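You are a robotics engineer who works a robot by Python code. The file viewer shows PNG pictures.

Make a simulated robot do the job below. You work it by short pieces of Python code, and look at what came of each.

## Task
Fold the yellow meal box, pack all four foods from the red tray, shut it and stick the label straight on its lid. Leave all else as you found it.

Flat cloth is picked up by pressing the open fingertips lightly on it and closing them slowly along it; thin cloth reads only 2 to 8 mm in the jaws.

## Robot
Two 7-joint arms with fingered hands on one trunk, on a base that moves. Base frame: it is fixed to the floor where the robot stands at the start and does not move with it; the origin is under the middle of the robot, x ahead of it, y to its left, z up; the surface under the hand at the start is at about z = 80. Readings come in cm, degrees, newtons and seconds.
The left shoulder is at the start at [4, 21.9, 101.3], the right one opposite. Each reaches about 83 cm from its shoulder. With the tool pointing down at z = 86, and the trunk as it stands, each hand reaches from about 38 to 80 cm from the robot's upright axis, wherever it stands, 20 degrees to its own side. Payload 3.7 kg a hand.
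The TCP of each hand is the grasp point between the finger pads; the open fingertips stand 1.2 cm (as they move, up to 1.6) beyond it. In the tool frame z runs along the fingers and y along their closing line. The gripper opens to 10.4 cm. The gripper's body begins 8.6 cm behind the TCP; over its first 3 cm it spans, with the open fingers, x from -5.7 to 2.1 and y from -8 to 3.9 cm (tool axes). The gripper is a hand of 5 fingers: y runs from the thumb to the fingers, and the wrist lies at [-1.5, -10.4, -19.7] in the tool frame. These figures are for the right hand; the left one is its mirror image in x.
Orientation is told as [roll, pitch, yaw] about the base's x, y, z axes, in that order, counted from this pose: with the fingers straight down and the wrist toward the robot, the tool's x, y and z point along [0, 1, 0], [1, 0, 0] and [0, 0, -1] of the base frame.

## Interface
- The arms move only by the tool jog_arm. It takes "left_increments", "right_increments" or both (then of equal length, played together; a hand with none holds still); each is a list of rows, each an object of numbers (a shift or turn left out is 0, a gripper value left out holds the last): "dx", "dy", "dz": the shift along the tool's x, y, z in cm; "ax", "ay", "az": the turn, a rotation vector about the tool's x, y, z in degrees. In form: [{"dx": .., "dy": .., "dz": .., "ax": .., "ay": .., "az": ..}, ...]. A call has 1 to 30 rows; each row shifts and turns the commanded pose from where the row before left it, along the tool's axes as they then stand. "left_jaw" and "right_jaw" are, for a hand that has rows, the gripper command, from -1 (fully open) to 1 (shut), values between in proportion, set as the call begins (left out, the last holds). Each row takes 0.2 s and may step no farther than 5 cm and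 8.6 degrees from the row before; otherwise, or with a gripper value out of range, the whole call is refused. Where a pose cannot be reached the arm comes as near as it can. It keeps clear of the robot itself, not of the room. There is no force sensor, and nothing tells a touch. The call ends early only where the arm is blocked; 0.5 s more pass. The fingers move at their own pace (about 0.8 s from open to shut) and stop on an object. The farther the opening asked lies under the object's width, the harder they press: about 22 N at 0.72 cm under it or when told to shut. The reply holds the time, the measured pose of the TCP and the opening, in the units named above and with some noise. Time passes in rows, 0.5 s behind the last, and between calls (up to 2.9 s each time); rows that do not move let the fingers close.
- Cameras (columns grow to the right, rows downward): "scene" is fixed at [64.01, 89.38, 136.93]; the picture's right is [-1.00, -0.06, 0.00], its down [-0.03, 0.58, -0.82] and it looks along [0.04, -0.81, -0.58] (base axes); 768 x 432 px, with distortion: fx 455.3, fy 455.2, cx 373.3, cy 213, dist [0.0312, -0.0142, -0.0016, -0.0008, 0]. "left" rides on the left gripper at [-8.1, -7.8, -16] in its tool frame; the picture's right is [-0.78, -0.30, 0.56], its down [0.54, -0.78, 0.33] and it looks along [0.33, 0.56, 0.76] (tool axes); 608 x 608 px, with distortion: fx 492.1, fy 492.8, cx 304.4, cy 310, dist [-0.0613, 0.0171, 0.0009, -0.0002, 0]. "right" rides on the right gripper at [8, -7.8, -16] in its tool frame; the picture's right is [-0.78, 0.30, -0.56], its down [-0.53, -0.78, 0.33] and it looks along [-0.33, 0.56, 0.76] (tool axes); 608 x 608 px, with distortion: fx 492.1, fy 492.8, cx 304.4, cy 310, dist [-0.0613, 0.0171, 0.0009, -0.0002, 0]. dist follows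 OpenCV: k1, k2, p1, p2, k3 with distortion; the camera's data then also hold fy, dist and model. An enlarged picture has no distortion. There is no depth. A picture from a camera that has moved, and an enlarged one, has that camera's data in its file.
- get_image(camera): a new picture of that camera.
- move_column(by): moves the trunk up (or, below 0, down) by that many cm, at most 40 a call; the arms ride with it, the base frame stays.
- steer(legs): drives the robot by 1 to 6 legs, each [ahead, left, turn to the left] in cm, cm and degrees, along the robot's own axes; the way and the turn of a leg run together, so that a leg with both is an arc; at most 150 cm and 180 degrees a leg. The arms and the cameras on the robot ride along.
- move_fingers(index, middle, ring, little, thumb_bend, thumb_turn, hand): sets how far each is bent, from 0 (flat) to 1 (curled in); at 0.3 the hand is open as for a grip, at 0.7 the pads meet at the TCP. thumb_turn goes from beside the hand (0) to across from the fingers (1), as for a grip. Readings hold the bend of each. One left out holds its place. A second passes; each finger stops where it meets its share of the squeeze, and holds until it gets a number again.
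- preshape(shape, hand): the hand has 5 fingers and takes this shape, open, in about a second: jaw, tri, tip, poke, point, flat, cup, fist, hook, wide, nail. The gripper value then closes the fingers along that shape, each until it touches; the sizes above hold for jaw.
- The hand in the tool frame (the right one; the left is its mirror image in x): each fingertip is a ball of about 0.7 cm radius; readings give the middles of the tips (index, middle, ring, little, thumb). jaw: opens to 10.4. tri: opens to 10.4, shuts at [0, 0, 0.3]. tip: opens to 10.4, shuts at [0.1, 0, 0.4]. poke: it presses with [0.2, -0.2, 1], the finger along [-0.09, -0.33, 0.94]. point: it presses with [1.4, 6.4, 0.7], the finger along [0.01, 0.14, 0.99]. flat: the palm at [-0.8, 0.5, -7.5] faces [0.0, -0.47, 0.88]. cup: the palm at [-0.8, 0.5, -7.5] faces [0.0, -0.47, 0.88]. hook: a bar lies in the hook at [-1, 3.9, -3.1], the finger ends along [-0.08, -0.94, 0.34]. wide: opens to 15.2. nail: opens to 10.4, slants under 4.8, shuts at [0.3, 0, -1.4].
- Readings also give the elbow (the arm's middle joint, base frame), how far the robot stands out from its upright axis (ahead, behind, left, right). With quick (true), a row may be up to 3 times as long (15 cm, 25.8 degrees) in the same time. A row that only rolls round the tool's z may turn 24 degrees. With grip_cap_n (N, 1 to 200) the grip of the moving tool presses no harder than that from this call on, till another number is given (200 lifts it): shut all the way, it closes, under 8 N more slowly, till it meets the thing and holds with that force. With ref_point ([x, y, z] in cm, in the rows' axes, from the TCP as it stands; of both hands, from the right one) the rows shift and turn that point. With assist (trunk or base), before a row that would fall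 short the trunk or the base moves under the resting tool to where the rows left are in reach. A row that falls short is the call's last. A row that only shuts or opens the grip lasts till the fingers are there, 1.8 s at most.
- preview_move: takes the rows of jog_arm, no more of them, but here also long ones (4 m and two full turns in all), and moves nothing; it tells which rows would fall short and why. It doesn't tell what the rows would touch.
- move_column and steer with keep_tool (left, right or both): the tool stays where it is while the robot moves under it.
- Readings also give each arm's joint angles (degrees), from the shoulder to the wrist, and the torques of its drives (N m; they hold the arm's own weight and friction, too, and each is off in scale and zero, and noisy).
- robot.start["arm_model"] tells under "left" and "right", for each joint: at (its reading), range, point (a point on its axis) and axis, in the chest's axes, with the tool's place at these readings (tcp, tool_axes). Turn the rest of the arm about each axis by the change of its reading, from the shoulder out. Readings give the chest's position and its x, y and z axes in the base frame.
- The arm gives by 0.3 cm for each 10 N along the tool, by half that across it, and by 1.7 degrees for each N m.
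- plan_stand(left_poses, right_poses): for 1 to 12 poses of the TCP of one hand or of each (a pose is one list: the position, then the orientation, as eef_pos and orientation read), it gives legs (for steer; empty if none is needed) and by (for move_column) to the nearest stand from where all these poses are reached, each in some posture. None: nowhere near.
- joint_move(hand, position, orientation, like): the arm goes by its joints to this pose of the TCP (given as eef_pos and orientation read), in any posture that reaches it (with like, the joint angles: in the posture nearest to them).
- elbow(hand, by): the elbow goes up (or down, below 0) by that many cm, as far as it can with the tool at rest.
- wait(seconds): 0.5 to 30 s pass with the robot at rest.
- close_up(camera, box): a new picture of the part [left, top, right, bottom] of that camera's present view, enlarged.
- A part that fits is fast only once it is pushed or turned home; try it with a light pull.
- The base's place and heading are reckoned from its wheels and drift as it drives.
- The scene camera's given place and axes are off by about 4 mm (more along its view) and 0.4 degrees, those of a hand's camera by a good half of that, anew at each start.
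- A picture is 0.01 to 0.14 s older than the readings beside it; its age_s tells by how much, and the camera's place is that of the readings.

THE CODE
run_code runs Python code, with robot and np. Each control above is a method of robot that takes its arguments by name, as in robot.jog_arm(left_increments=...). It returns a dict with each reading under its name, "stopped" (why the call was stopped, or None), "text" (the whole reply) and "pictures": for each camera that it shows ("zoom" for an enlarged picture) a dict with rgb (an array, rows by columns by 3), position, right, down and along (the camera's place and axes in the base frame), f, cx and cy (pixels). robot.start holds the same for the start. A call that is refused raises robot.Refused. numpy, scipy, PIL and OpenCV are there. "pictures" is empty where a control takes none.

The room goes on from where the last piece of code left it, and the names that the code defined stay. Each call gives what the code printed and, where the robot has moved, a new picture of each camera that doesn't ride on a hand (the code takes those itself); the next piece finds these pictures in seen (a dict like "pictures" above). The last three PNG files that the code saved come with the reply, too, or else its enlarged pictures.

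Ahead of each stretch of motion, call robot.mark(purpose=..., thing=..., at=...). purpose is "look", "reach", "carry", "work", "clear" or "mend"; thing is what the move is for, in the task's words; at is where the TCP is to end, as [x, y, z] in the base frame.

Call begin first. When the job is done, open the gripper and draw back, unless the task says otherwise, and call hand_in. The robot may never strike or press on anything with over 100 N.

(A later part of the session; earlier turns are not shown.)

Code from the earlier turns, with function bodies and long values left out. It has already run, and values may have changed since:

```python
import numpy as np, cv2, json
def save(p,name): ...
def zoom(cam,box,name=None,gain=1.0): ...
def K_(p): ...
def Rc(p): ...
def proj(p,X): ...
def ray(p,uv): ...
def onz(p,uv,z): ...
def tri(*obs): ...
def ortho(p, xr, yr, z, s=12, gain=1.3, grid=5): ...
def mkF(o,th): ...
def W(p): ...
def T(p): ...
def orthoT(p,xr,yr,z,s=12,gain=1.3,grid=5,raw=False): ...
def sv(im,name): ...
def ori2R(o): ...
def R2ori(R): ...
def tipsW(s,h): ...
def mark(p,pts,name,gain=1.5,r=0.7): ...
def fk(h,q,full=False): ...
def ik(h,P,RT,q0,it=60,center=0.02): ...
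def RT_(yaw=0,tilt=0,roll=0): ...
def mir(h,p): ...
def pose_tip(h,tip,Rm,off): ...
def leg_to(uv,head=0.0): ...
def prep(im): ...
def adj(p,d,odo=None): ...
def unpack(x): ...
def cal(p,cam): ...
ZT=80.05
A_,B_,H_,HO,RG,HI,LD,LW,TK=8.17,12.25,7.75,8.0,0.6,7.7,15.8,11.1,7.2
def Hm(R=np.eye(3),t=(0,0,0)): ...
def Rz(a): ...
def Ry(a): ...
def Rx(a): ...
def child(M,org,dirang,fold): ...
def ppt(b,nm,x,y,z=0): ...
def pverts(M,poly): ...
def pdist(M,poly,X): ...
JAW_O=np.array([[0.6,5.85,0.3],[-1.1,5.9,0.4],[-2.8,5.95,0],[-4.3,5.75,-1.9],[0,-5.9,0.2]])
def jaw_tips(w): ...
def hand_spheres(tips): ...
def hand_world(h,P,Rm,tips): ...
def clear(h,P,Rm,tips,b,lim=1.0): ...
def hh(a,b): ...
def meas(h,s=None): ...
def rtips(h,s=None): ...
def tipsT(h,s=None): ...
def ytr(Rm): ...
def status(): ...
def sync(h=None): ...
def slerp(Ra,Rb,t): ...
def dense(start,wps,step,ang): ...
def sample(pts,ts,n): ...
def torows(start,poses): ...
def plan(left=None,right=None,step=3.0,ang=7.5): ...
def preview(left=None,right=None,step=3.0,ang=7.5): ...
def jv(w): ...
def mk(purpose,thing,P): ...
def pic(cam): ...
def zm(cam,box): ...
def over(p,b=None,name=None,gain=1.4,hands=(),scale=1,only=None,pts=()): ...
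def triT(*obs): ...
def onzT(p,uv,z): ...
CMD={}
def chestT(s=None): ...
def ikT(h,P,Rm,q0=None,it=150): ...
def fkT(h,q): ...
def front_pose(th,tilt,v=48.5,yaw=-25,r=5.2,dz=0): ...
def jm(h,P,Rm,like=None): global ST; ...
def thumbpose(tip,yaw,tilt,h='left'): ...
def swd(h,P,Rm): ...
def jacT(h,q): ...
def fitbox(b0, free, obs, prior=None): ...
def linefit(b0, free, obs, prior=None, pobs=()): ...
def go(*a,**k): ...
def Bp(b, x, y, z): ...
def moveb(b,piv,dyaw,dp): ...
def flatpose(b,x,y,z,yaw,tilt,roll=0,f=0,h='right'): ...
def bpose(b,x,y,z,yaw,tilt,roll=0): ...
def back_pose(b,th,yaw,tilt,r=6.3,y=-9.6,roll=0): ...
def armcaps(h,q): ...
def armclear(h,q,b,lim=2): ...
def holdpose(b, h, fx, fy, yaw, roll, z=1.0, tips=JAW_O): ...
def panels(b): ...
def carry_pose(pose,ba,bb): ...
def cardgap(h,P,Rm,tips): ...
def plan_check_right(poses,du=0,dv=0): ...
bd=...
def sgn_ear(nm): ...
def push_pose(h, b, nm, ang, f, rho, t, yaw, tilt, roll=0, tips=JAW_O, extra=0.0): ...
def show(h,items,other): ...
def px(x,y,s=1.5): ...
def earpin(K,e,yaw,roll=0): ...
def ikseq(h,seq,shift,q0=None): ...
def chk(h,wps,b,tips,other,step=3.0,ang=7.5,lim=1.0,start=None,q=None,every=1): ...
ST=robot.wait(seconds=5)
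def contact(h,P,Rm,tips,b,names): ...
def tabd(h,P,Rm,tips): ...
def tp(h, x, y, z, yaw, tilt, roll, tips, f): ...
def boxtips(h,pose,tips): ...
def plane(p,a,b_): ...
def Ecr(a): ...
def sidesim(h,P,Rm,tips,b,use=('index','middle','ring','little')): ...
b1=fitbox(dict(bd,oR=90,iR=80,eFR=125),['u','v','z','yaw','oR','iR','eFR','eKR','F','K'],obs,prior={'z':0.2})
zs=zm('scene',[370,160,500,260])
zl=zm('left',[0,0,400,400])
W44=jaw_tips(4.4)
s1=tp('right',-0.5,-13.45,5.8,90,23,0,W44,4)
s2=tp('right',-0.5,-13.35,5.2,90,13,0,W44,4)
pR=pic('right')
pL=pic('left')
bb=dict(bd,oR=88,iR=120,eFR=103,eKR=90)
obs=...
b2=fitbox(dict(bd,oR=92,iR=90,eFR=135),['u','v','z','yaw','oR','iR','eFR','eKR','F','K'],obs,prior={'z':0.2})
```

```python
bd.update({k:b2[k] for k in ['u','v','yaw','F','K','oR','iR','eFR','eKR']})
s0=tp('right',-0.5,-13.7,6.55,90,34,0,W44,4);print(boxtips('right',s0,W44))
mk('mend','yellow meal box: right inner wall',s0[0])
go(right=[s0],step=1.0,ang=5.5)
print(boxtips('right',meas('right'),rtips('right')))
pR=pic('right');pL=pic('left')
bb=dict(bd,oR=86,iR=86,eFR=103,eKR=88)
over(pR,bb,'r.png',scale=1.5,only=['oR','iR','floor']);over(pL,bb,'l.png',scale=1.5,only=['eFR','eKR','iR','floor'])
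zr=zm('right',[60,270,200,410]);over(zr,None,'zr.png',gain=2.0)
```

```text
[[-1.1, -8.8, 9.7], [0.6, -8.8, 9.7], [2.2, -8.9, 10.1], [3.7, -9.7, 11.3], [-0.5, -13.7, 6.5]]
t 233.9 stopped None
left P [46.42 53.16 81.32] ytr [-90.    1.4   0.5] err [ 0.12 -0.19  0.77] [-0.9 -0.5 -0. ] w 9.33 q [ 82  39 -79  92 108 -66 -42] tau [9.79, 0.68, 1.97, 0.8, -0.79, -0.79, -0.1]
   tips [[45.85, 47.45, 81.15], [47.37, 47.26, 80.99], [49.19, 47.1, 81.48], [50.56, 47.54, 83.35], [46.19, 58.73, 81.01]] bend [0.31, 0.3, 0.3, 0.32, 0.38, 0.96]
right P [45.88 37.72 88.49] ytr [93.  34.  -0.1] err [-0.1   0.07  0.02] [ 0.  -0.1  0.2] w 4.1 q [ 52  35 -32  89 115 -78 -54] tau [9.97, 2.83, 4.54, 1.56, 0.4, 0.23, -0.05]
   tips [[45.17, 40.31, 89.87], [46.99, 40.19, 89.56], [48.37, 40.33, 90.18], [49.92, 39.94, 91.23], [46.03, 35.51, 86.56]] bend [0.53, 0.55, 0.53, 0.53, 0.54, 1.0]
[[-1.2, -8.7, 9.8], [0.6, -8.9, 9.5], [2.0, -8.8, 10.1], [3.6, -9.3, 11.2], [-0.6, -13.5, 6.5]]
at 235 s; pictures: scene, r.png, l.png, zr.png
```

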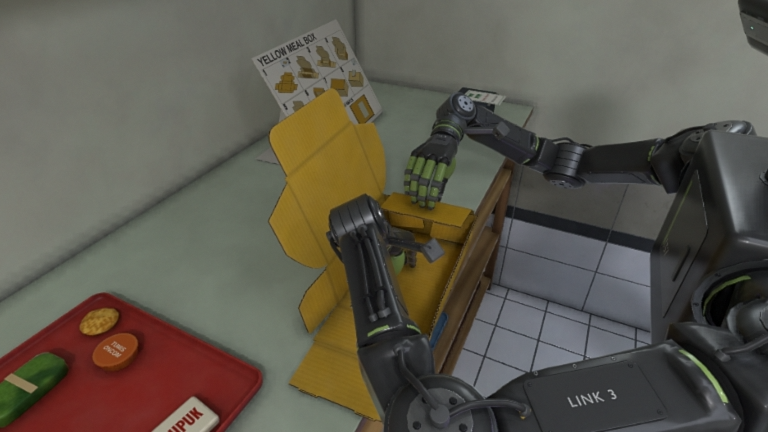

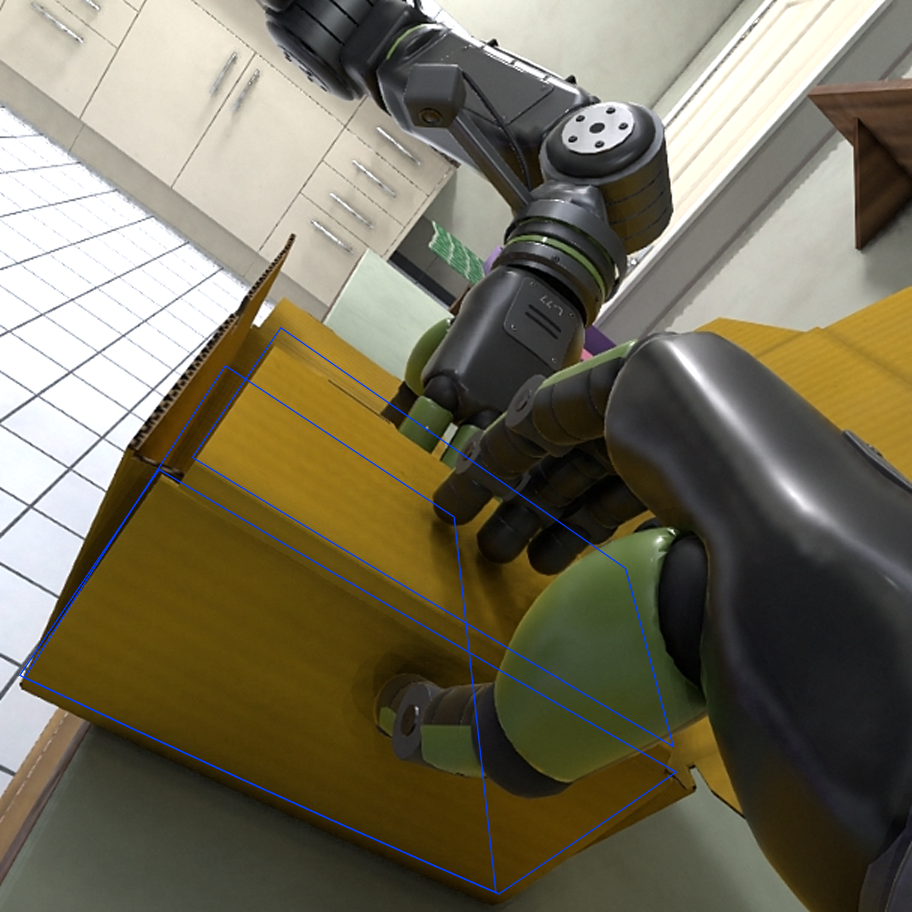

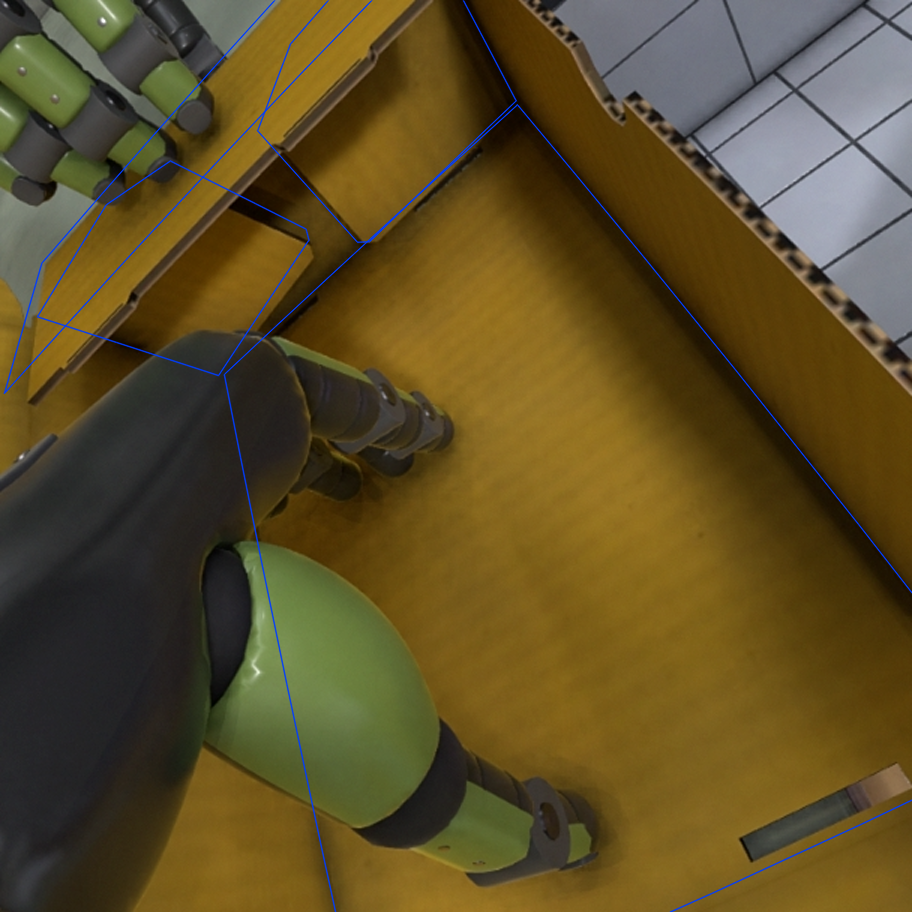

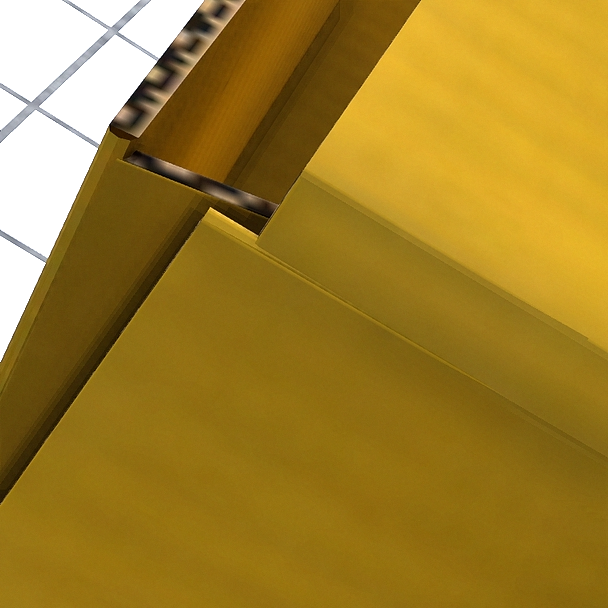

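```python
def fitR(obs,b0,free=('u','v','yaw','oR','iR','eFR','eKR','F','K'),prior=None):
    b=fitbox(b0,list(free),obs,prior=prior)
    for nm,x,y in [('eFR',5.3,-7.25),('eKR',5.3,7.25),('oR',HO,0),('iR',0,0),('iR',HI,0)]:
        print('  ',nm,x,y,np.round((ppt(b,nm,x,y)-Bp(b,0,0,0))@Rz(b['yaw']),2))
    return b
obs=[(pL,'eFR',7.75,-.65,px(366,243)),(pL,'eKR',7.75,.65,px(311,243)),(pL,'floor',-2.65,11.68,px(745,850)),(pL,'floor',-5.9,11.68,px(903,775)),(pL,'iR',HI,7.6,px(31,401)),(pL,'floor',-2.65,-11.68,px(416,207)),(pL,'floor',-5.9,-11.68,px(481,150)),
 (pR,'oR',0,-8.3,px(22,683)),(pR,'oR',HO,-8.3,px(162,476)),(pR,'iR',HI,-7.6,px(280,332)),(pR,'F',H_,12.05,px(132,448)),(pR,'K',H_,-12.05,px(695,788))]
b2=fitR(obs,dict(bd,oR=86,iR=90,eFR=105,eKR=92))
bd.update(b2)
s1=tp('right',-0.5,-13.5,5.9,90,23,0,W44,4); s2=tp('right',-0.5,-13.45,5.25,90,12,0,W44,4)
mk('work','yellow meal box: right inner wall',s2[0])
go(right=[s1],step=0.6,ang=3.5,quiet=True)
e1=meas('right')[0]-CMD['right'][0];print(e1,boxtips('right',meas('right'),rtips('right')))
if e1[2]<1.2:
    go(right=[s2],step=0.6,ang=3.5,quiet=True)
    e1=meas('right')[0]-CMD['right'][0];print(e1,boxtips('right',meas('right'),rtips('right')))
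pR=pic('right');pL=pic('left')
bb=dict(bd,oR=87,iR=125,eFR=95,eKR=90)
over(pR,bb,'r.png',scale=1.5,only=['oR','iR','floor','K','F']);over(pL,bb,'l.png',scale=1.5,only=['eFR','eKR','iR','floor'])
```

```text
{'u': 45.8, 'v': 49.06, 'yaw': 2.69, 'oR': 86.88, 'iR': 88.52, 'eFR': 104.13, 'eKR': 97.57, 'F': 84.49, 'K': 75.8} res cm [0.1  0.17 0.14 0.18 0.25 0.15 0.12 0.35 0.34 0.31 0.11 0.23]
   eFR 5.3 -7.25 [ -3.75 -10.76   7.81]
   eKR 5.3 7.25 [  4.85 -11.35   8.42]
   oR 8.0 0 [  0.   -12.69   8.09]
   iR 0 0 [  0.   -12.29   8.54]
   iR 7.7 0 [ 0.   -4.62  9.16]
[ 0.06 -0.11  0.75] [[-1.0, -8.2, 8.9], [0.8, -8.0, 9.0], [2.2, -8.3, 9.3], [3.7, -8.6, 10.4], [-0.4, -13.5, 6.5]]
[0.06 0.17 1.96] [[-1.0, -7.5, 8.5], [0.7, -8.0, 8.7], [2.2, -7.6, 8.9], [3.7, -7.7, 10.1], [-0.4, -13.2, 7.0]]
at 238 s; pictures: scene, r.png, l.png
```

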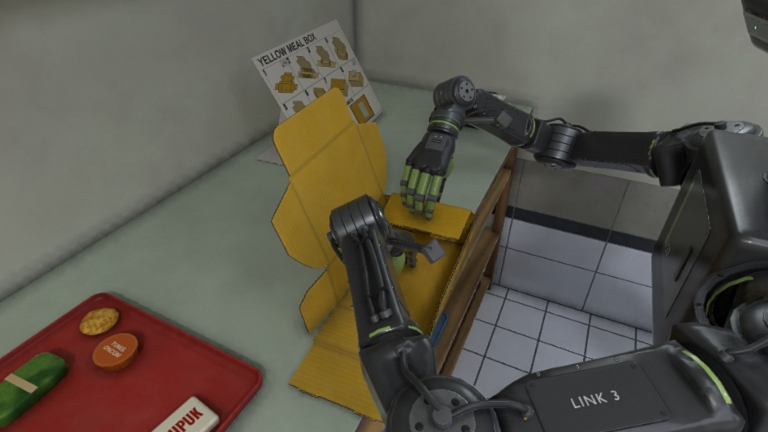

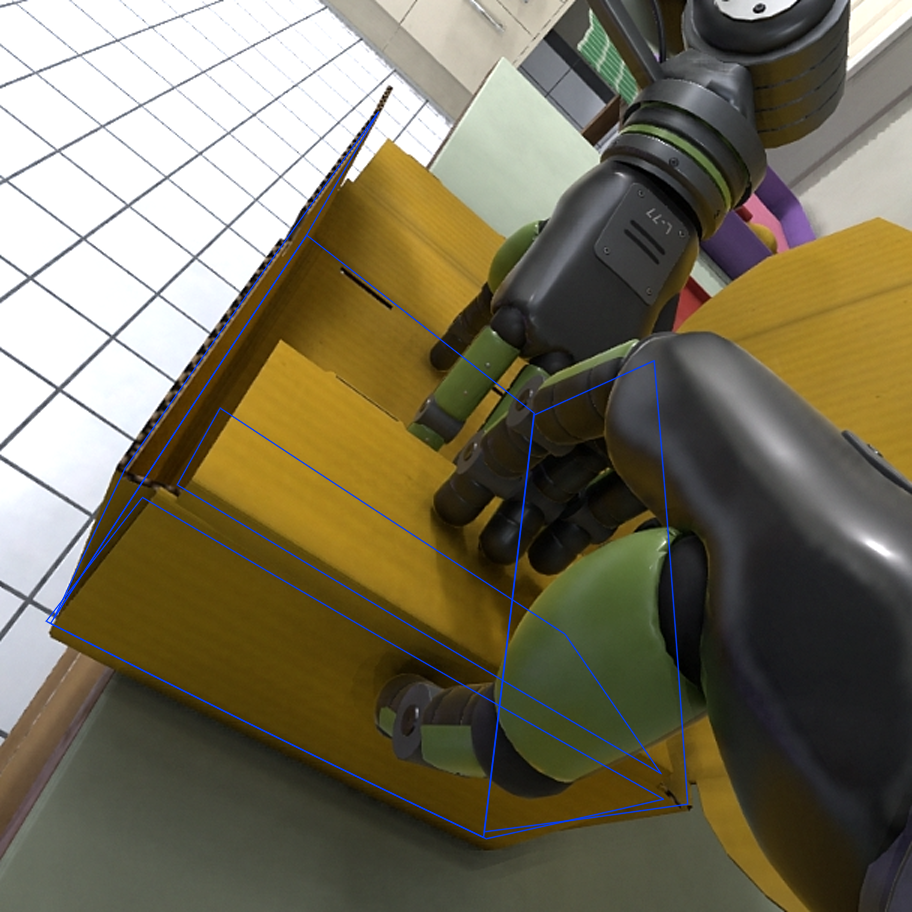

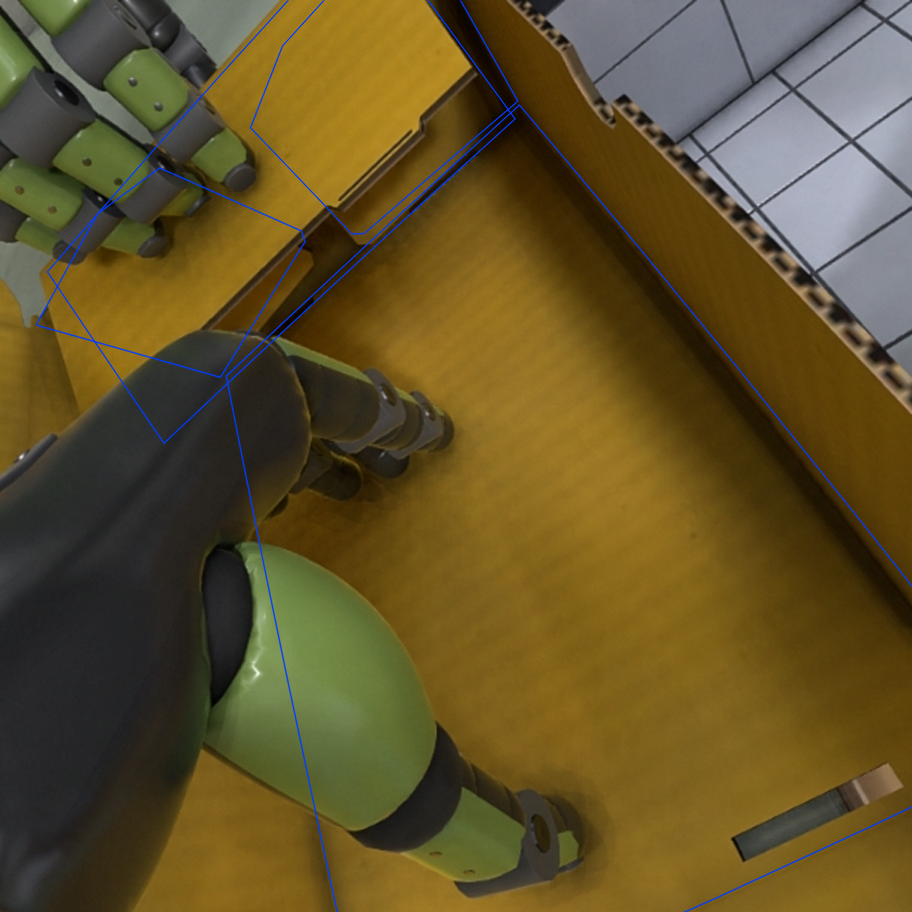

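```python
zs=zm('scene',[250,70,490,340]);over(zs,dict(bd,K=77.5),'z.png',gain=1.5,only=['L','T','dL','dR','K','eKL'],scale=1.5)
bd['K']=77.5
RH=('right',*meas('right'),rtips('right'))
for yaw,tilt in [(-10,10),(-25,10),(-15,0)]:
    it=[]
    for K,L,T_ in [(77.5,-9,0),(83,-3,1),(89,4,2)]:
        bb=dict(bd,K=K,L=L,T=T_,oR=88,iR=95)
        P,Rm,info=push_pose('left',bb,'T',T_,0,3.8,1.0,yaw,tilt);print(info,np.round(P-Bp(bd,0,0,0),1))
        it.append((f'K{K}',P,Rm,bb,JAW_O))
    show('left',it,RH)
```

```text
('index_p', np.float64(7.8), np.float64(0.7)) [16.9  3.4 23. ]
('index_p', np.float64(8.1), np.float64(0.7)) [10.7  3.1 25.7]
('index_p', np.float64(7.8), np.float64(0.8)) [ 3.9  2.8 26.9]
K77.5 [ 62.65  52.45 103.03] 52.3 [110  20 -87  70  72 -72  46] 0.0 {'T': ('index_p', -0.1)} {} (13.5, 'little_p', 'thumb_tip')
K83 [ 56.51  52.16 105.8 ] 48.1 [115  25 -85  84  74 -79  54] 0.0 {'T': ('index_p', 0.0)} {} (13.3, 'little_p', 'thumb_tip')
K89 [ 49.74  51.85 106.96] 43.2 [119  29 -84  98  77 -85  63] 0.0 {'T': ('index_p', 0.0)} {} (13.9, 'palm', 'thumb_tip')
('index_p', np.float64(7.8), np.float64(1.6)) [17.4  4.8 23. ]
('index_p', np.float64(8.1), np.float64(1.5)) [11.2  4.5 25.8]
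('index_p', np.float64(7.8), np.float64(1.3)) [ 4.5  4.2 26.9]
K77.5 [ 63.19  53.88 103.03] 53.1 [108  24 -84  67  82 -65  24] 0.0 {'T': ('index_p', -0.1)} {} (16.1, 'little_p', 'thumb_tip')
K83 [ 57.03  53.59 105.8 ] 48.7 [112  30 -82  82  82 -71  34] 0.0 {'T': ('index_p', 0.0)} {} (15.6, 'little_p', 'thumb_tip')
K89 [ 50.26  53.27 106.96] 43.5 [115  35 -80  97  83 -76  44] 0.0 {'T': ('index_p', 0.0)} {} (14.9, 'palm', 'index_tip')
('index_p', np.float64(7.9), np.float64(0.7)) [15.6  3.8 24.6]
('index_p', np.float64(7.7), np.float64(0.8)) [ 9.7  3.6 26.9]
('index_m', np.float64(6.8), np.float64(0.8)) [ 3.2  3.2 27.9]
K77.5 [ 61.35  52.89 104.61] 55.5 [113  16 -87  57  85 -78  31] 0.0 {'T': ('index_p', 0.0)} {} (15.1, 'little_p', 'thumb_tip')
K83 [ 55.52  52.61 106.99] 51.6 [117  22 -85  72  87 -83  40] 0.0 {'T': ('index_p', 0.0)} {} (15.6, 'little_p', 'thumb_tip')
K89 [ 48.97  52.3  107.91] 46.8 [121  27 -84  88  89 -87  50] 0.0 {'T': ('index_m', 0.0)} {} (14.6, 'palm', 'index_tip')
at 240 s; pictures: z.png
```

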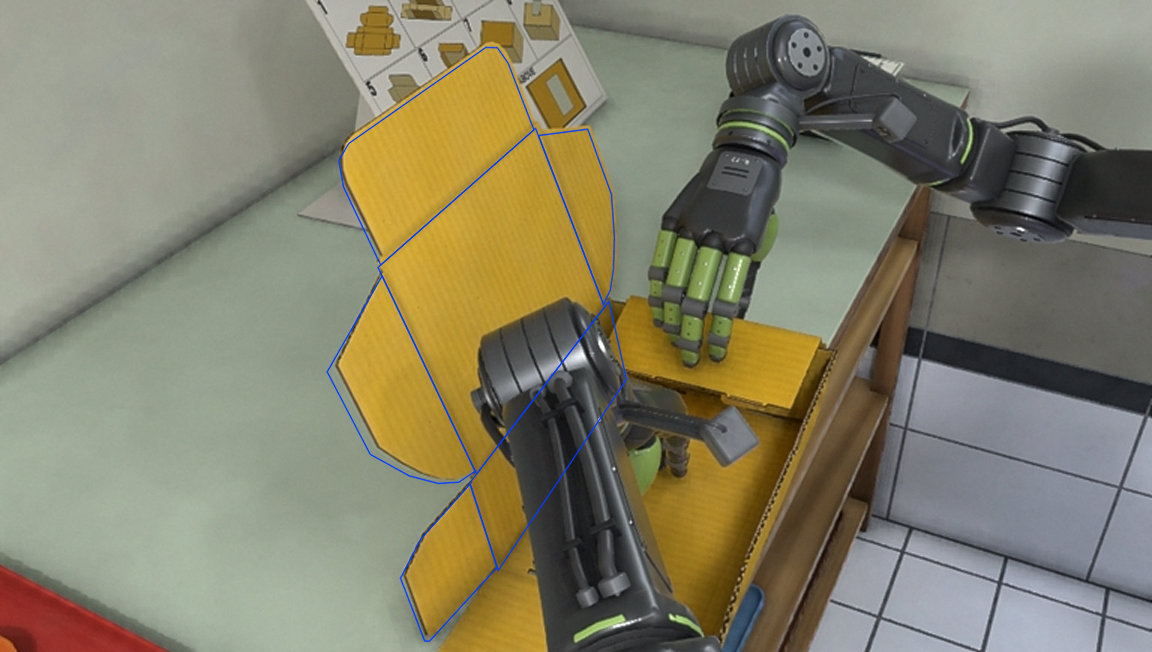

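```python
lid=[]
for K,L,T_ in [(77.5,-9,0),(83,-3,1),(89,4,2)]:
    bb=dict(bd,K=K,L=L,T=T_,oR=88,iR=90)
    P,Rm,info=push_pose('left',bb,'T',T_,0,4.6,0.0,-15,0);lid.append((P,Rm));print(info,np.round(P-Bp(bd,0,0,0),1))
P0,R0_=meas('left')
up=[(P0+[0,0.8,2.5],R0_,2.0),(P0+[0,1.5,11],R0_),bpose(bd,3.5,5,25,-55,0),bpose(bd,9.5,3.5,32.3,-25,0),(np.r_[lid[0][0][:2]+[1.6,0],ZT+32.0],lid[0][1]),(lid[0][0]+[1.0,0,0],lid[0][1],2.5)]
bb=dict(bd,oR=88,iR=95)
q=chk('left',up,bb,JAW_O,RH,step=3.5,lim=2,every=1)
s0=tp('right',-0.5,-13.65,6.45,90,32,0,W44,4)
preview(left=up+lid[1:],step=3.5)
```

```text
('index_p', np.float64(7.9), np.float64(-0.2)) [15.   2.8 25.6]
('index_m', np.float64(7.3), np.float64(-0.2)) [ 9.3  2.5 27.8]
('index_m', np.float64(7.6), np.float64(-0.2)) [ 3.1  2.2 28.6]
0 [0.5 4.7 2.4] [-90   1   0] 45.6 [ 82  39 -77  91 108 -68 -42] 0.0 {'floor': ('thumb_tip', 1.2), 'oL': ('thumb_tip', 1.8), 'table': ('thumb_tip', 1.4)} {} 5.3
1 [0.4 5.1 4.9] [-90   1   1] 45.5 [ 83  39 -74  91 109 -71 -41] 0.0 {} {} 5.0
2 [0.4 5.4 8.3] [-90   1   1] 45.9 [ 85  38 -72  90 110 -75 -39] 0.0 {} {} 4.8
3 [ 0.4  5.7 11.7] [-90   1   1] 46.5 [ 88  38 -70  89 112 -79 -38] 0.0 {} {} 5.1
4 [ 0.9  5.6 14.4] [-84   1   1] 46.5 [ 92  38 -69  89 110 -79 -30] 0.0 {} {} 5.2
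5 [ 1.5  5.5 16.9] [-76   1   0] 46.5 [ 95  37 -69  89 108 -78 -22] 0.0 {} {} 5.8
6 [ 2.   5.4 19.4] [-69   1   0] 46.7 [ 98  36 -70  88 106 -79 -13] 0.0 {} {} 6.8
7 [ 2.6  5.3 21.9] [-61   0   0] 47.2 [102  35 -70  87 103 -80  -5] 0.0 {} {} 8.5
8 [ 3.1  5.2 24.4] [-54   0   0] 47.8 [106  34 -72  85 101 -81   2] 0.0 {} {} 10.7
9 [ 4.4  4.9 26.4] [-47   0   0] 49.0 [110  31 -73  81  99 -82   8] 0.0 {} {} 12.7
10 [ 5.9  4.6 28.2] [-39   0   0] 50.4 [113  28 -75  76  96 -83  14] 0.0 {} {} 14.6
11 [ 7.4  4.3 30. ] [-32   0   0] 52.1 [116  25 -77  71  94 -84  19] 0.0 {} {} 16.7
12 [ 8.9  4.  31.8] [-24   0   0] 53.8 [119  21 -79  64  92 -86  23] 0.0 {} {} 19.0
13 [11.8  3.6 32.2] [-19   0   0] 56.2 [119  15 -81  54  89 -86  23] 0.0 {'T': ('middle_tip', 1.9)} {} 20.1
14 [15.2  3.  32.1] [-14   0   0] 58.9 [119   7 -82  38  87 -85  19] 0.0 {} {} 19.8
15 [16.5  2.8 30.6] [-12   0   0] 59.3 [117   5 -82  36  85 -83  20] 0.0 {} {} 18.8
16 [16.3  2.8 28.1] [-12   0   0] 57.9 [115   9 -82  45  84 -82  25] 0.0 {} {} 17.0
17 [16.   2.8 25.6] [-12   0   0] 56.6 [112  12 -82  52  82 -80  29] 0.0 {'T': ('index_p', 1.0)} {} 15.2
rows 22 every row is in reach
left fingertips at the last pose, as now bent (base frame): [[69.3, 24.2, 108.4], [70.5, 25.5, 108.3], [71.5, 26.8, 108.7], [72.0, 28.2, 110.5], [60.4, 31.2, 108.4]]
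at 242 s; pictures: scene
```

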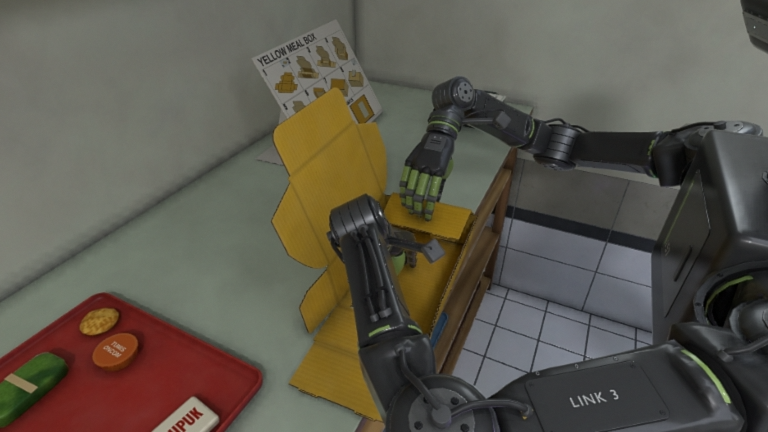

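```python
mk('mend','yellow meal box: back wall',lid[-1][0])
go(left=up,right=[s0],step=3.5,quiet=True)
go(left=lid,step=2.0)
pR=pic('right');pL=pic('left')
bb=dict(bd,oR=87,iR=90,eFR=104,eKR=95,K=89,L=4,T=2)
over(pR,bb,'r.png',scale=1.5,only=['oR','iR','floor','K','F','L','dR']);over(pL,bb,'l.png',scale=1.5)
zs=zm('scene',[270,70,510,340]);over(zs,bb,'z.png',gain=1.5,scale=1.5)
```

```text
t 248.2 stopped None
left P [ 48.85  51.42 108.55] ytr [-12.6   0.3   0.1] err [-0.01  0.13 -0.15] [ 0.  -0.3 -0.3] w 10.33 q [125  26 -87  88  92 -85  52] tau [12.76, -1.08, 5.26, -2.19, -0.39, 0.38, -0.04]
   tips [[54.41, 49.56, 108.23], [54.85, 51.23, 108.16], [55.37, 52.8, 108.58], [55.27, 54.24, 110.45], [43.07, 52.7, 108.37]] bend [0.31, 0.3, 0.3, 0.32, 0.3, 0.97]
right P [45.9  37.88 88.25] ytr [92.7 31.9  0.1] err [ 0.07  0.12 -0.04] [-0.1  0.1 -0. ] w 4.52 q [ 53  35 -33  90 113 -78 -53] tau [10.92, 2.5, 4.77, 1.3, 0.32, 0.18, -0.13]
   tips [[45.14, 40.47, 89.43], [46.91, 40.64, 89.41], [48.41, 40.53, 89.84], [49.96, 40.17, 90.9], [46.02, 35.48, 86.38]] bend [0.53, 0.53, 0.53, 0.53, 0.52, 1.0]
at 248 s; pictures: scene, r.png, l.png, z.png
```

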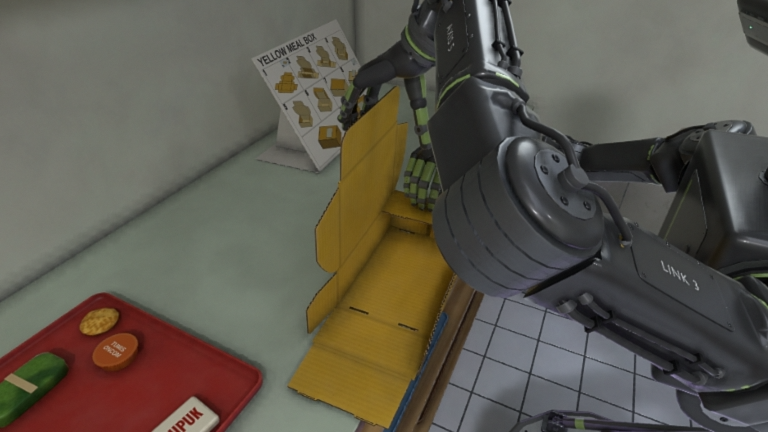

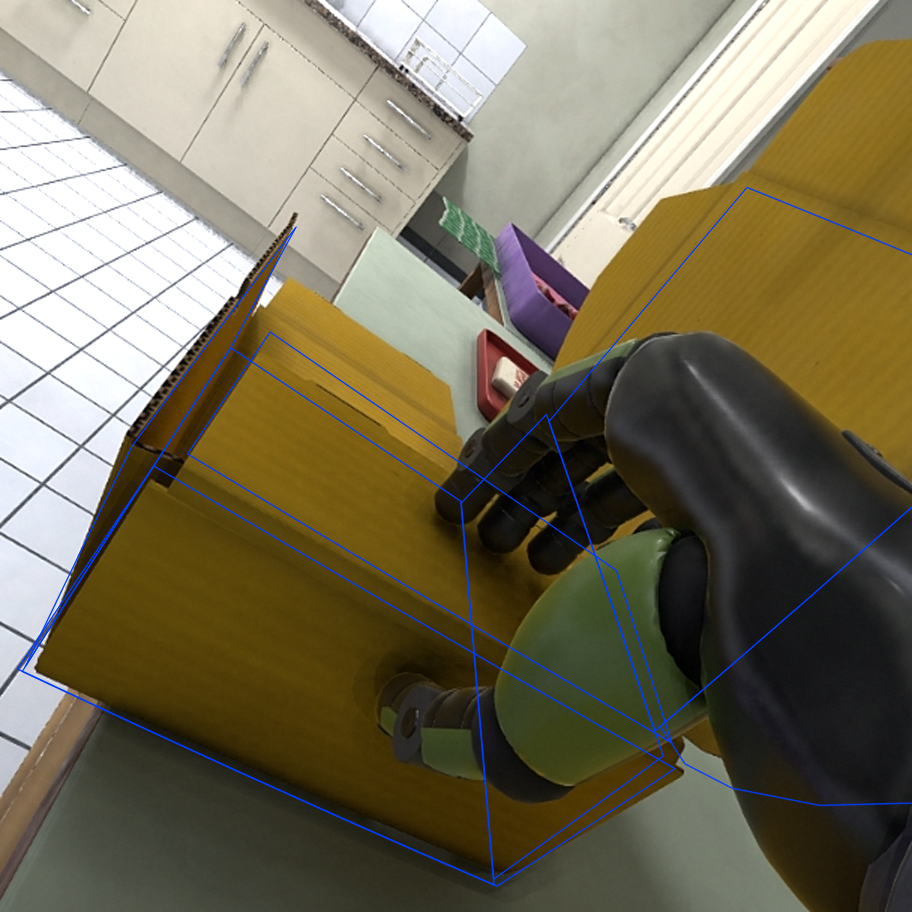

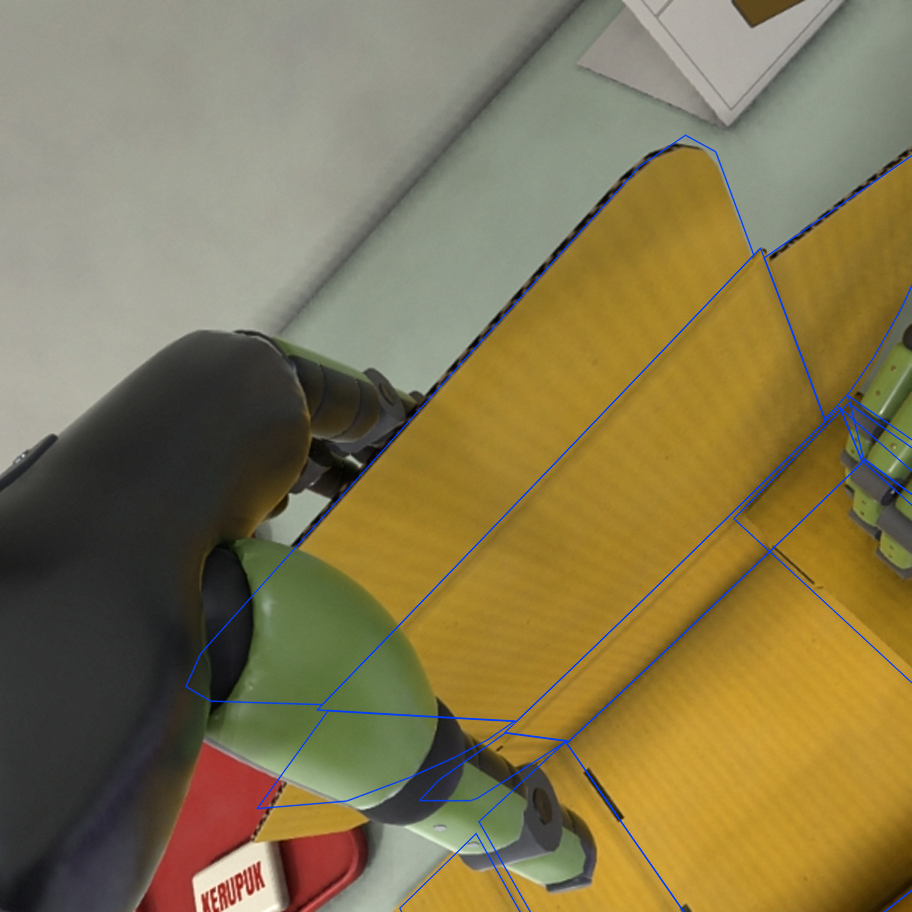

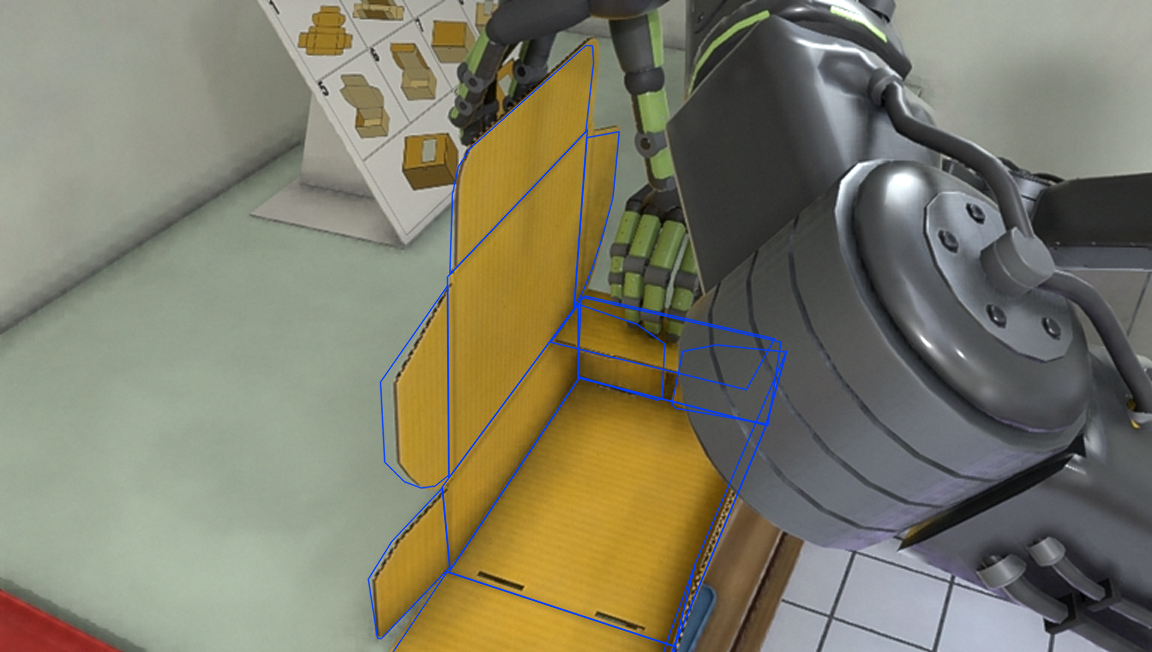

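```python
s1=tp('right',-0.5,-13.2,5.9,90,23,0,W44,4); s2=tp('right',-0.5,-13.05,5.25,90,12,0,W44,4)
mk('work','yellow meal box: right inner wall',s2[0])
go(right=[s1],step=0.6,ang=3.5,quiet=True)
e1=meas('right')[0]-CMD['right'][0];print(e1,boxtips('right',meas('right'),rtips('right')))
if e1[2]<0.8:
    go(right=[s2],step=0.6,ang=3.5,quiet=True)
    e1=meas('right')[0]-CMD['right'][0];print(e1,boxtips('right',meas('right'),rtips('right')))
pR=pic('right');pL=pic('left')
bb=dict(bd,oR=87,iR=125,eFR=95,eKR=90,K=88,L=4,T=2)
over(pR,bb,'r.png',scale=1.5,only=['oR','iR','floor','K','F'])
zs=zm('scene',[330,150,470,290]);over(zs,bb,'z.png',gain=1.5,scale=1.5,only=['oR','iR','floor','K','F'])
```

```text
[0.07 0.04 0.03] [[-1.1, -7.8, 8.1], [0.7, -7.7, 8.1], [2.2, -7.8, 8.5], [3.7, -8.1, 9.6], [-0.4, -13.2, 5.8]]
[ 0.1   0.09 -0.06] [[-1.0, -7.3, 6.3], [0.8, -7.2, 6.2], [2.2, -7.2, 6.7], [3.8, -7.3, 7.9], [-0.4, -13.0, 5.1]]
at 251 s; pictures: scene, r.png, z.png
```

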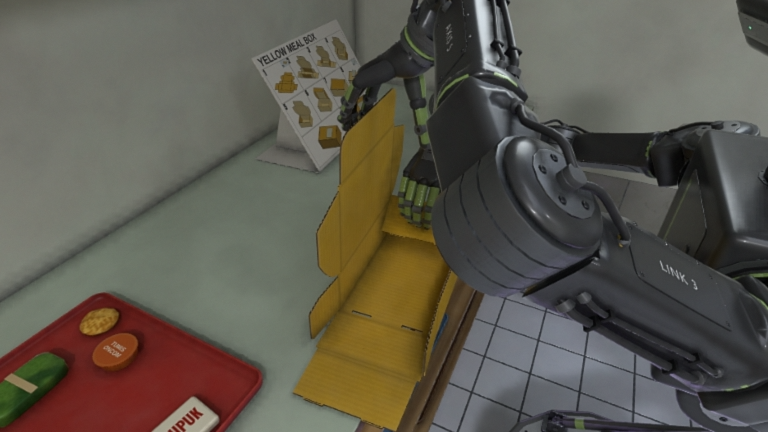

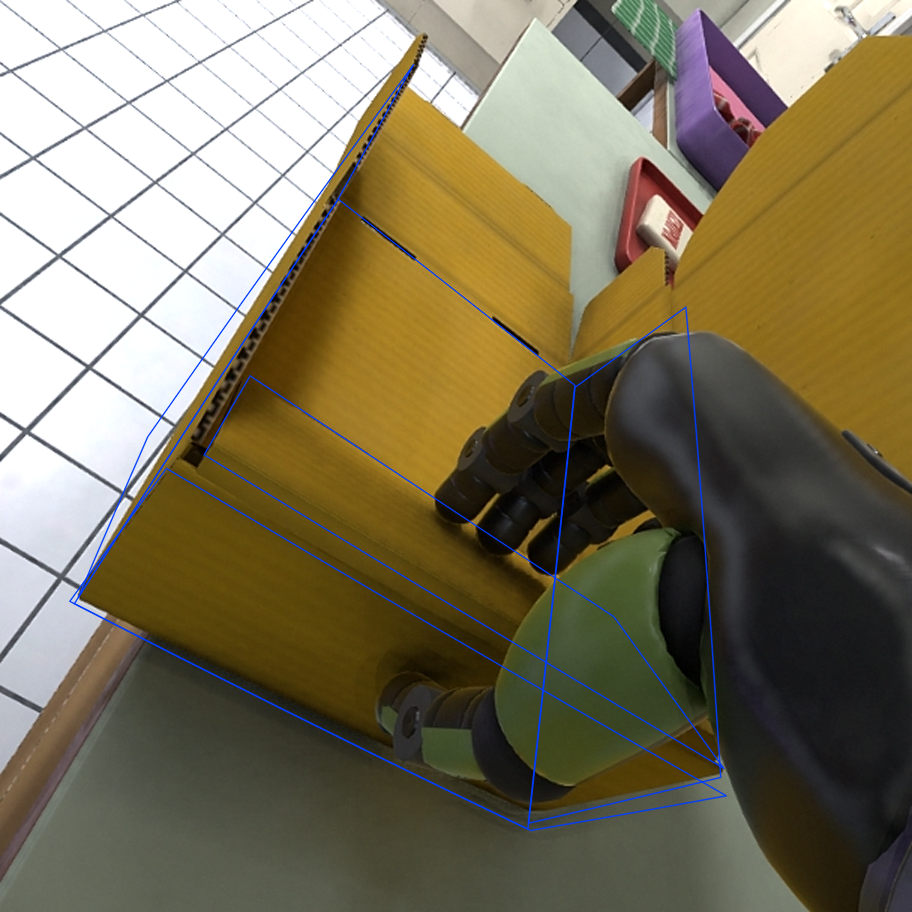

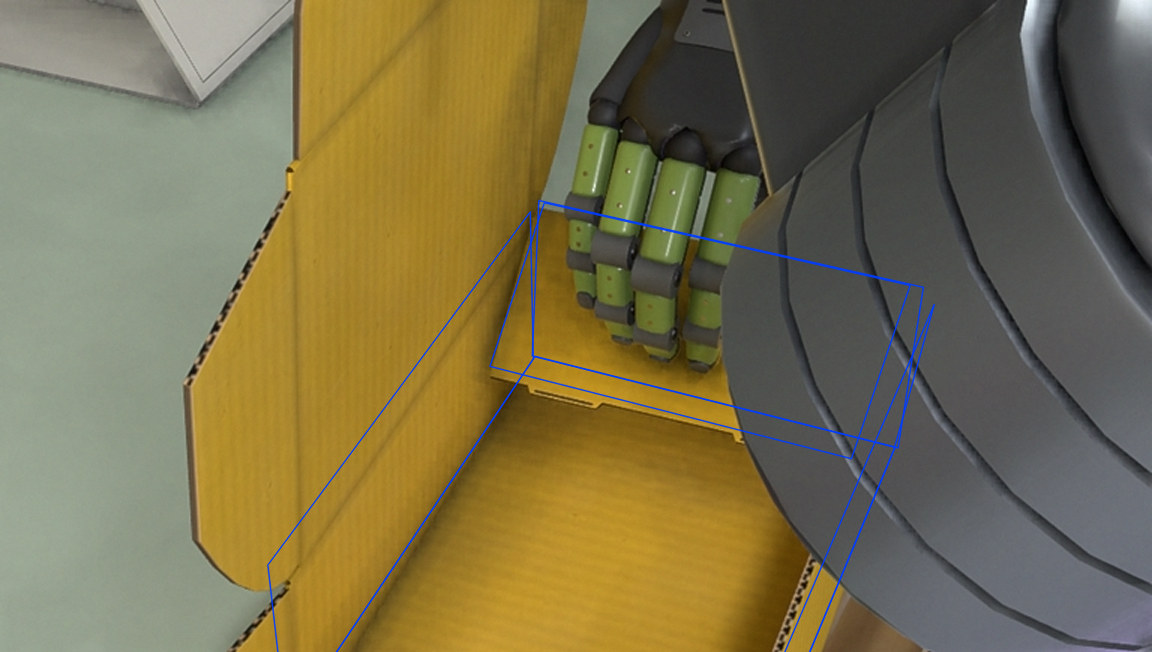

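```python
pS=cal(seen['scene'],'scene')
obs=[(pR,'oR',0,-8.3,px(81,598)),(pR,'oR',HO,-8.3,px(176,460)),(pR,'floor',-5.9,11.68,px(363,219)),(pR,'floor',-2.65,11.68,px(415,258)),(pR,'floor',2.65,11.68,px(494,319)),(pR,'floor',5.9,11.68,px(537,353)),(pR,'oR',0,8.3,px(537,812)),(pR,'F',H_,12.05,px(198,443)),
 (zs,'iR',HI,7.6,px(492,377)),(pS,'iL',HI,-7.6,(293,393)),(pS,'iL',HI,7.6,(394,431))]
b2=fitR(obs,dict(bd,oR=87,iR=128,K=89,F=90),free=('u','v','yaw','oR','iR','F'))
bd.update(b2);bd.update(K=89,L=4,T=2,eFR=92,eKR=90)
print(boxtips('right',meas('right'),rtips('right')))
s3=bpose(bd,-0.5,-11.2,4.3,90,4); s4=bpose(bd,-0.5,-11.9,3.3,90,0)
mk('work','yellow meal box: right inner wall',s4[0])
go(right=[s3],rj=jv(2.6),step=0.7,ang=3.5)
pR=pic('right')
over(pR,dict(bd,iR=155),'r.png',scale=1.5,only=['oR','iR','floor','K','F'])
zs=zm('scene',[330,150,470,290]);over(zs,dict(bd,iR=155),'z.png',gain=1.5,scale=1.5,only=['oR','iR','floor','K','F'])
```

```text
{'u': 45.49, 'v': 49.51, 'yaw': 4.31, 'oR': 86.49, 'iR': 128.26, 'F': 90.85} res cm [0.15 0.09 0.16 0.16 0.11 0.09 0.14 0.19 0.17 0.23 0.31]
   eFR 5.3 -7.25 [ -2.92 -10.76   7.27]
   eKR 5.3 7.25 [  3.04 -11.35   7.44]
   oR 8.0 0 [ -0.   -12.74   8.08]
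   iR 0 0 [ -0.   -12.22   8.38]
   iR 7.7 0 [-0.   -5.89  3.99]
[[-1.0, -7.7, 6.3], [0.8, -7.7, 6.2], [2.3, -7.8, 6.7], [3.8, -7.9, 7.9], [-0.5, -13.5, 5.1]]
t 251.7 stopped None
left P [ 48.87  51.44 108.54] ytr [-12.7   0.1   0.1] err [ 0.    0.14 -0.16] [ 0.1 -0.1 -0.4] w 10.17 q [125  26 -87  88  92 -85  51] tau [13.38, -0.92, 5.5, -1.88, -0.61, 0.38, 0.06]
   tips [[54.42, 49.54, 108.27], [54.86, 51.24, 108.13], [55.39, 52.81, 108.55], [55.3, 54.24, 110.42], [43.09, 52.72, 108.38]] bend [0.3, 0.3, 0.3, 0.32, 0.3, 0.97]
right P [45.87 38.42 84.22] ytr [94.3  4.   0. ] err [ 0.04  0.11 -0.13] [ 0.  0. -0.] w 3.42 q [ 66  32 -50  91  97 -86 -42] tau [10.36, 1.3, 4.73, 0.85, 0.16, -0.17, -0.12]
   tips [[45.04, 40.67, 84.11], [46.75, 40.88, 84.05], [48.41, 40.93, 84.35], [49.91, 40.86, 85.58], [46.04, 36.4, 83.8]] bend [0.58, 0.57, 0.59, 0.6, 0.58, 1.0]
at 252 s; pictures: scene, r.png, z.png
```

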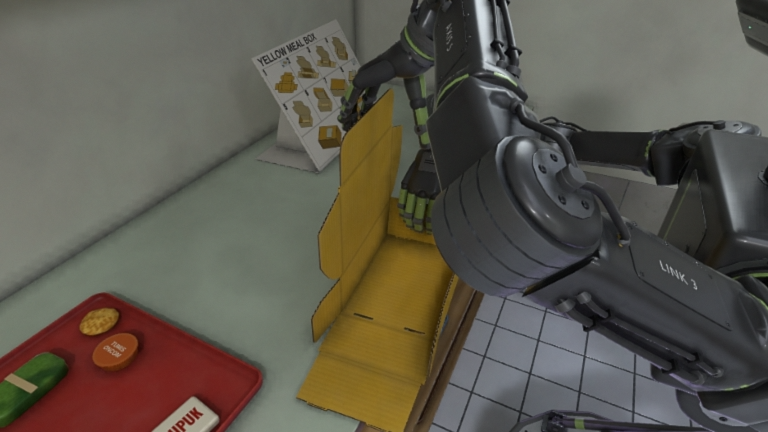

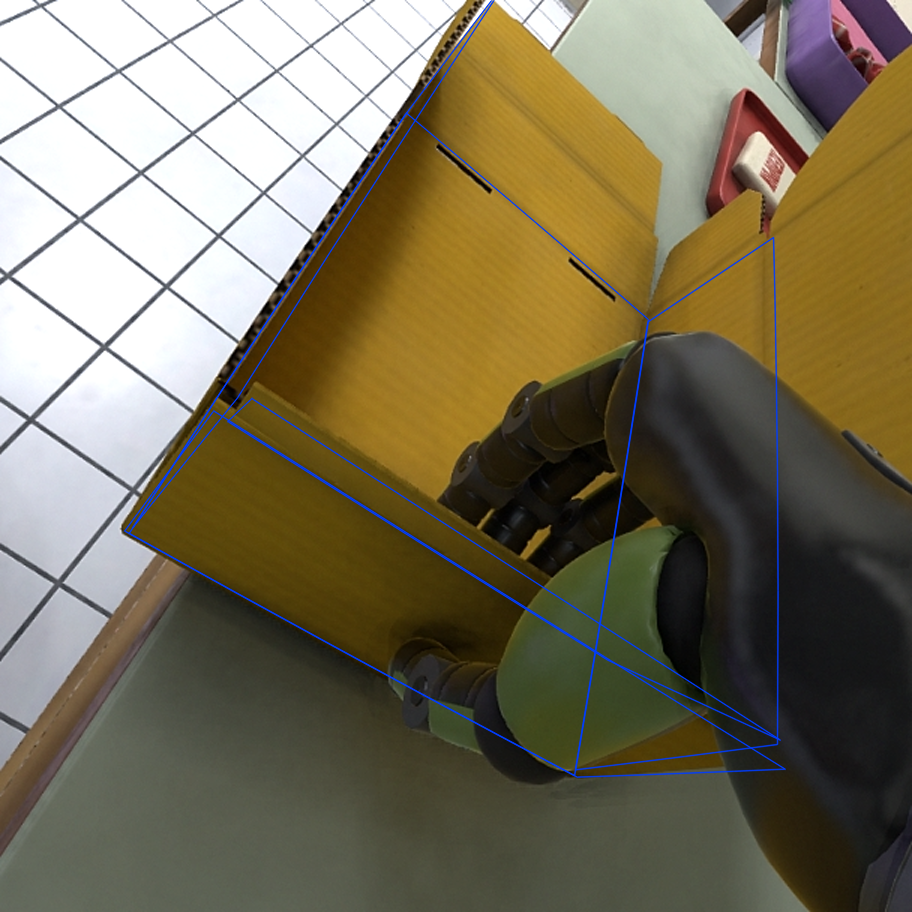

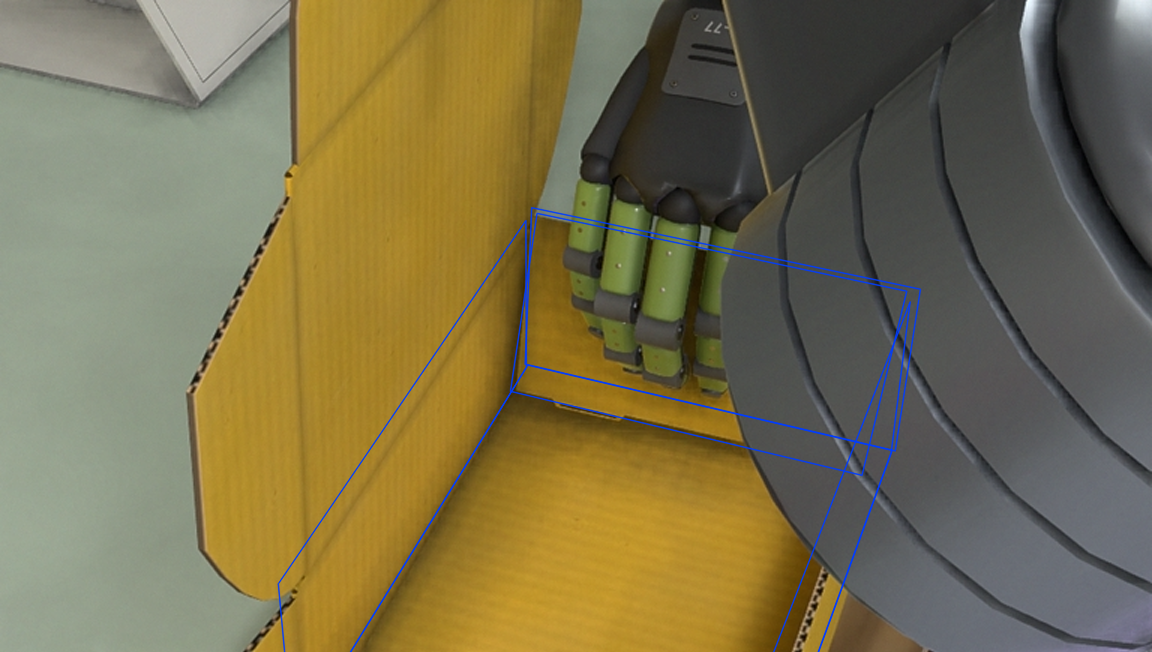

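```python
go(right=[s4],rj=1,step=0.4,ang=2)
pR=pic('right');pL=pic('left')
over(pR,dict(bd,iR=175,oR=90),'r.png',scale=1.5,only=['oR','iR','floor','K','F'])
zs=zm('scene',[370,190,450,270]);over(zs,None,'z.png',gain=1.5,scale=1.5)
print(ST['text'][:600])
```

```text
t 253.9 stopped None
left P [ 48.69  51.48 108.56] ytr [-12.7   0.2   0.1] err [-0.18  0.19 -0.14] [ 0.1 -0.2 -0.4] w 10.16 q [125  26 -87  88  92 -85  51] tau [13.05, -1.0, 5.72, -2.24, -0.61, 0.51, 0.02]
   tips [[54.22, 49.54, 108.26], [54.68, 51.28, 108.16], [55.21, 52.85, 108.58], [55.11, 54.28, 110.45], [42.91, 52.76, 108.39]] bend [0.31, 0.3, 0.3, 0.32, 0.3, 0.97]
right P [45.97 37.86 83.93] ytr [94.7  0.4 -0.1] err [0.08 0.25 0.58] [ 0.4 -0.1  0.4] w 1.34 q [ 67  31 -51  91  95 -88 -42] tau [8.02, 3.24, 2.45, -0.66, -0.73, -1.16, -0.27]
   tips [[45.45, 39.11, 83.65], [46.95, 39.24, 83.63], [48.52, 39.57, 84.0], [50.13, 39.46, 85.11], [45.95, 37.19, 83.93]] bend [0.67, 0.67, 0.65, 0.67, 0.66, 1.0]
clock: 253.9
left_eef_pos: [65.03, 28.14, 108.56]
left_orientation: [0.1, -0.2, -35.9]
left_gripper_width: 10.16
left_shape: jaw
left_bend: [0.31, 0.3, 0.3, 0.32, 0.3, 0.97]
left_fingertips: [[-0.68, 5.83, 0.32], [1.12, 5.89, 0.42], [2.77, 6.06, 0.01], [4.15, 5.66, -1.86], [-0.02, -5.92, 0.15]]
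left_joint angles: [125.0, 25.9, -87.4, 87.6, 92.1, -85.2, 51.4]
left_joint torques: [13.05, -1.0, 5.72, -2.24, -0.61, 0.51, 0.02]
left_elbow: [55.72, 62.91, 118.33]
right_eef_pos: [57.17, 16.69, 83.93]
right_orientation: [-0.1, -0.4, 71.5]
right_gripper_width: 1.34
right_shape: jaw
right_bend: [0.67, 0
at 254 s; pictures: scene, r.png, z.png
```

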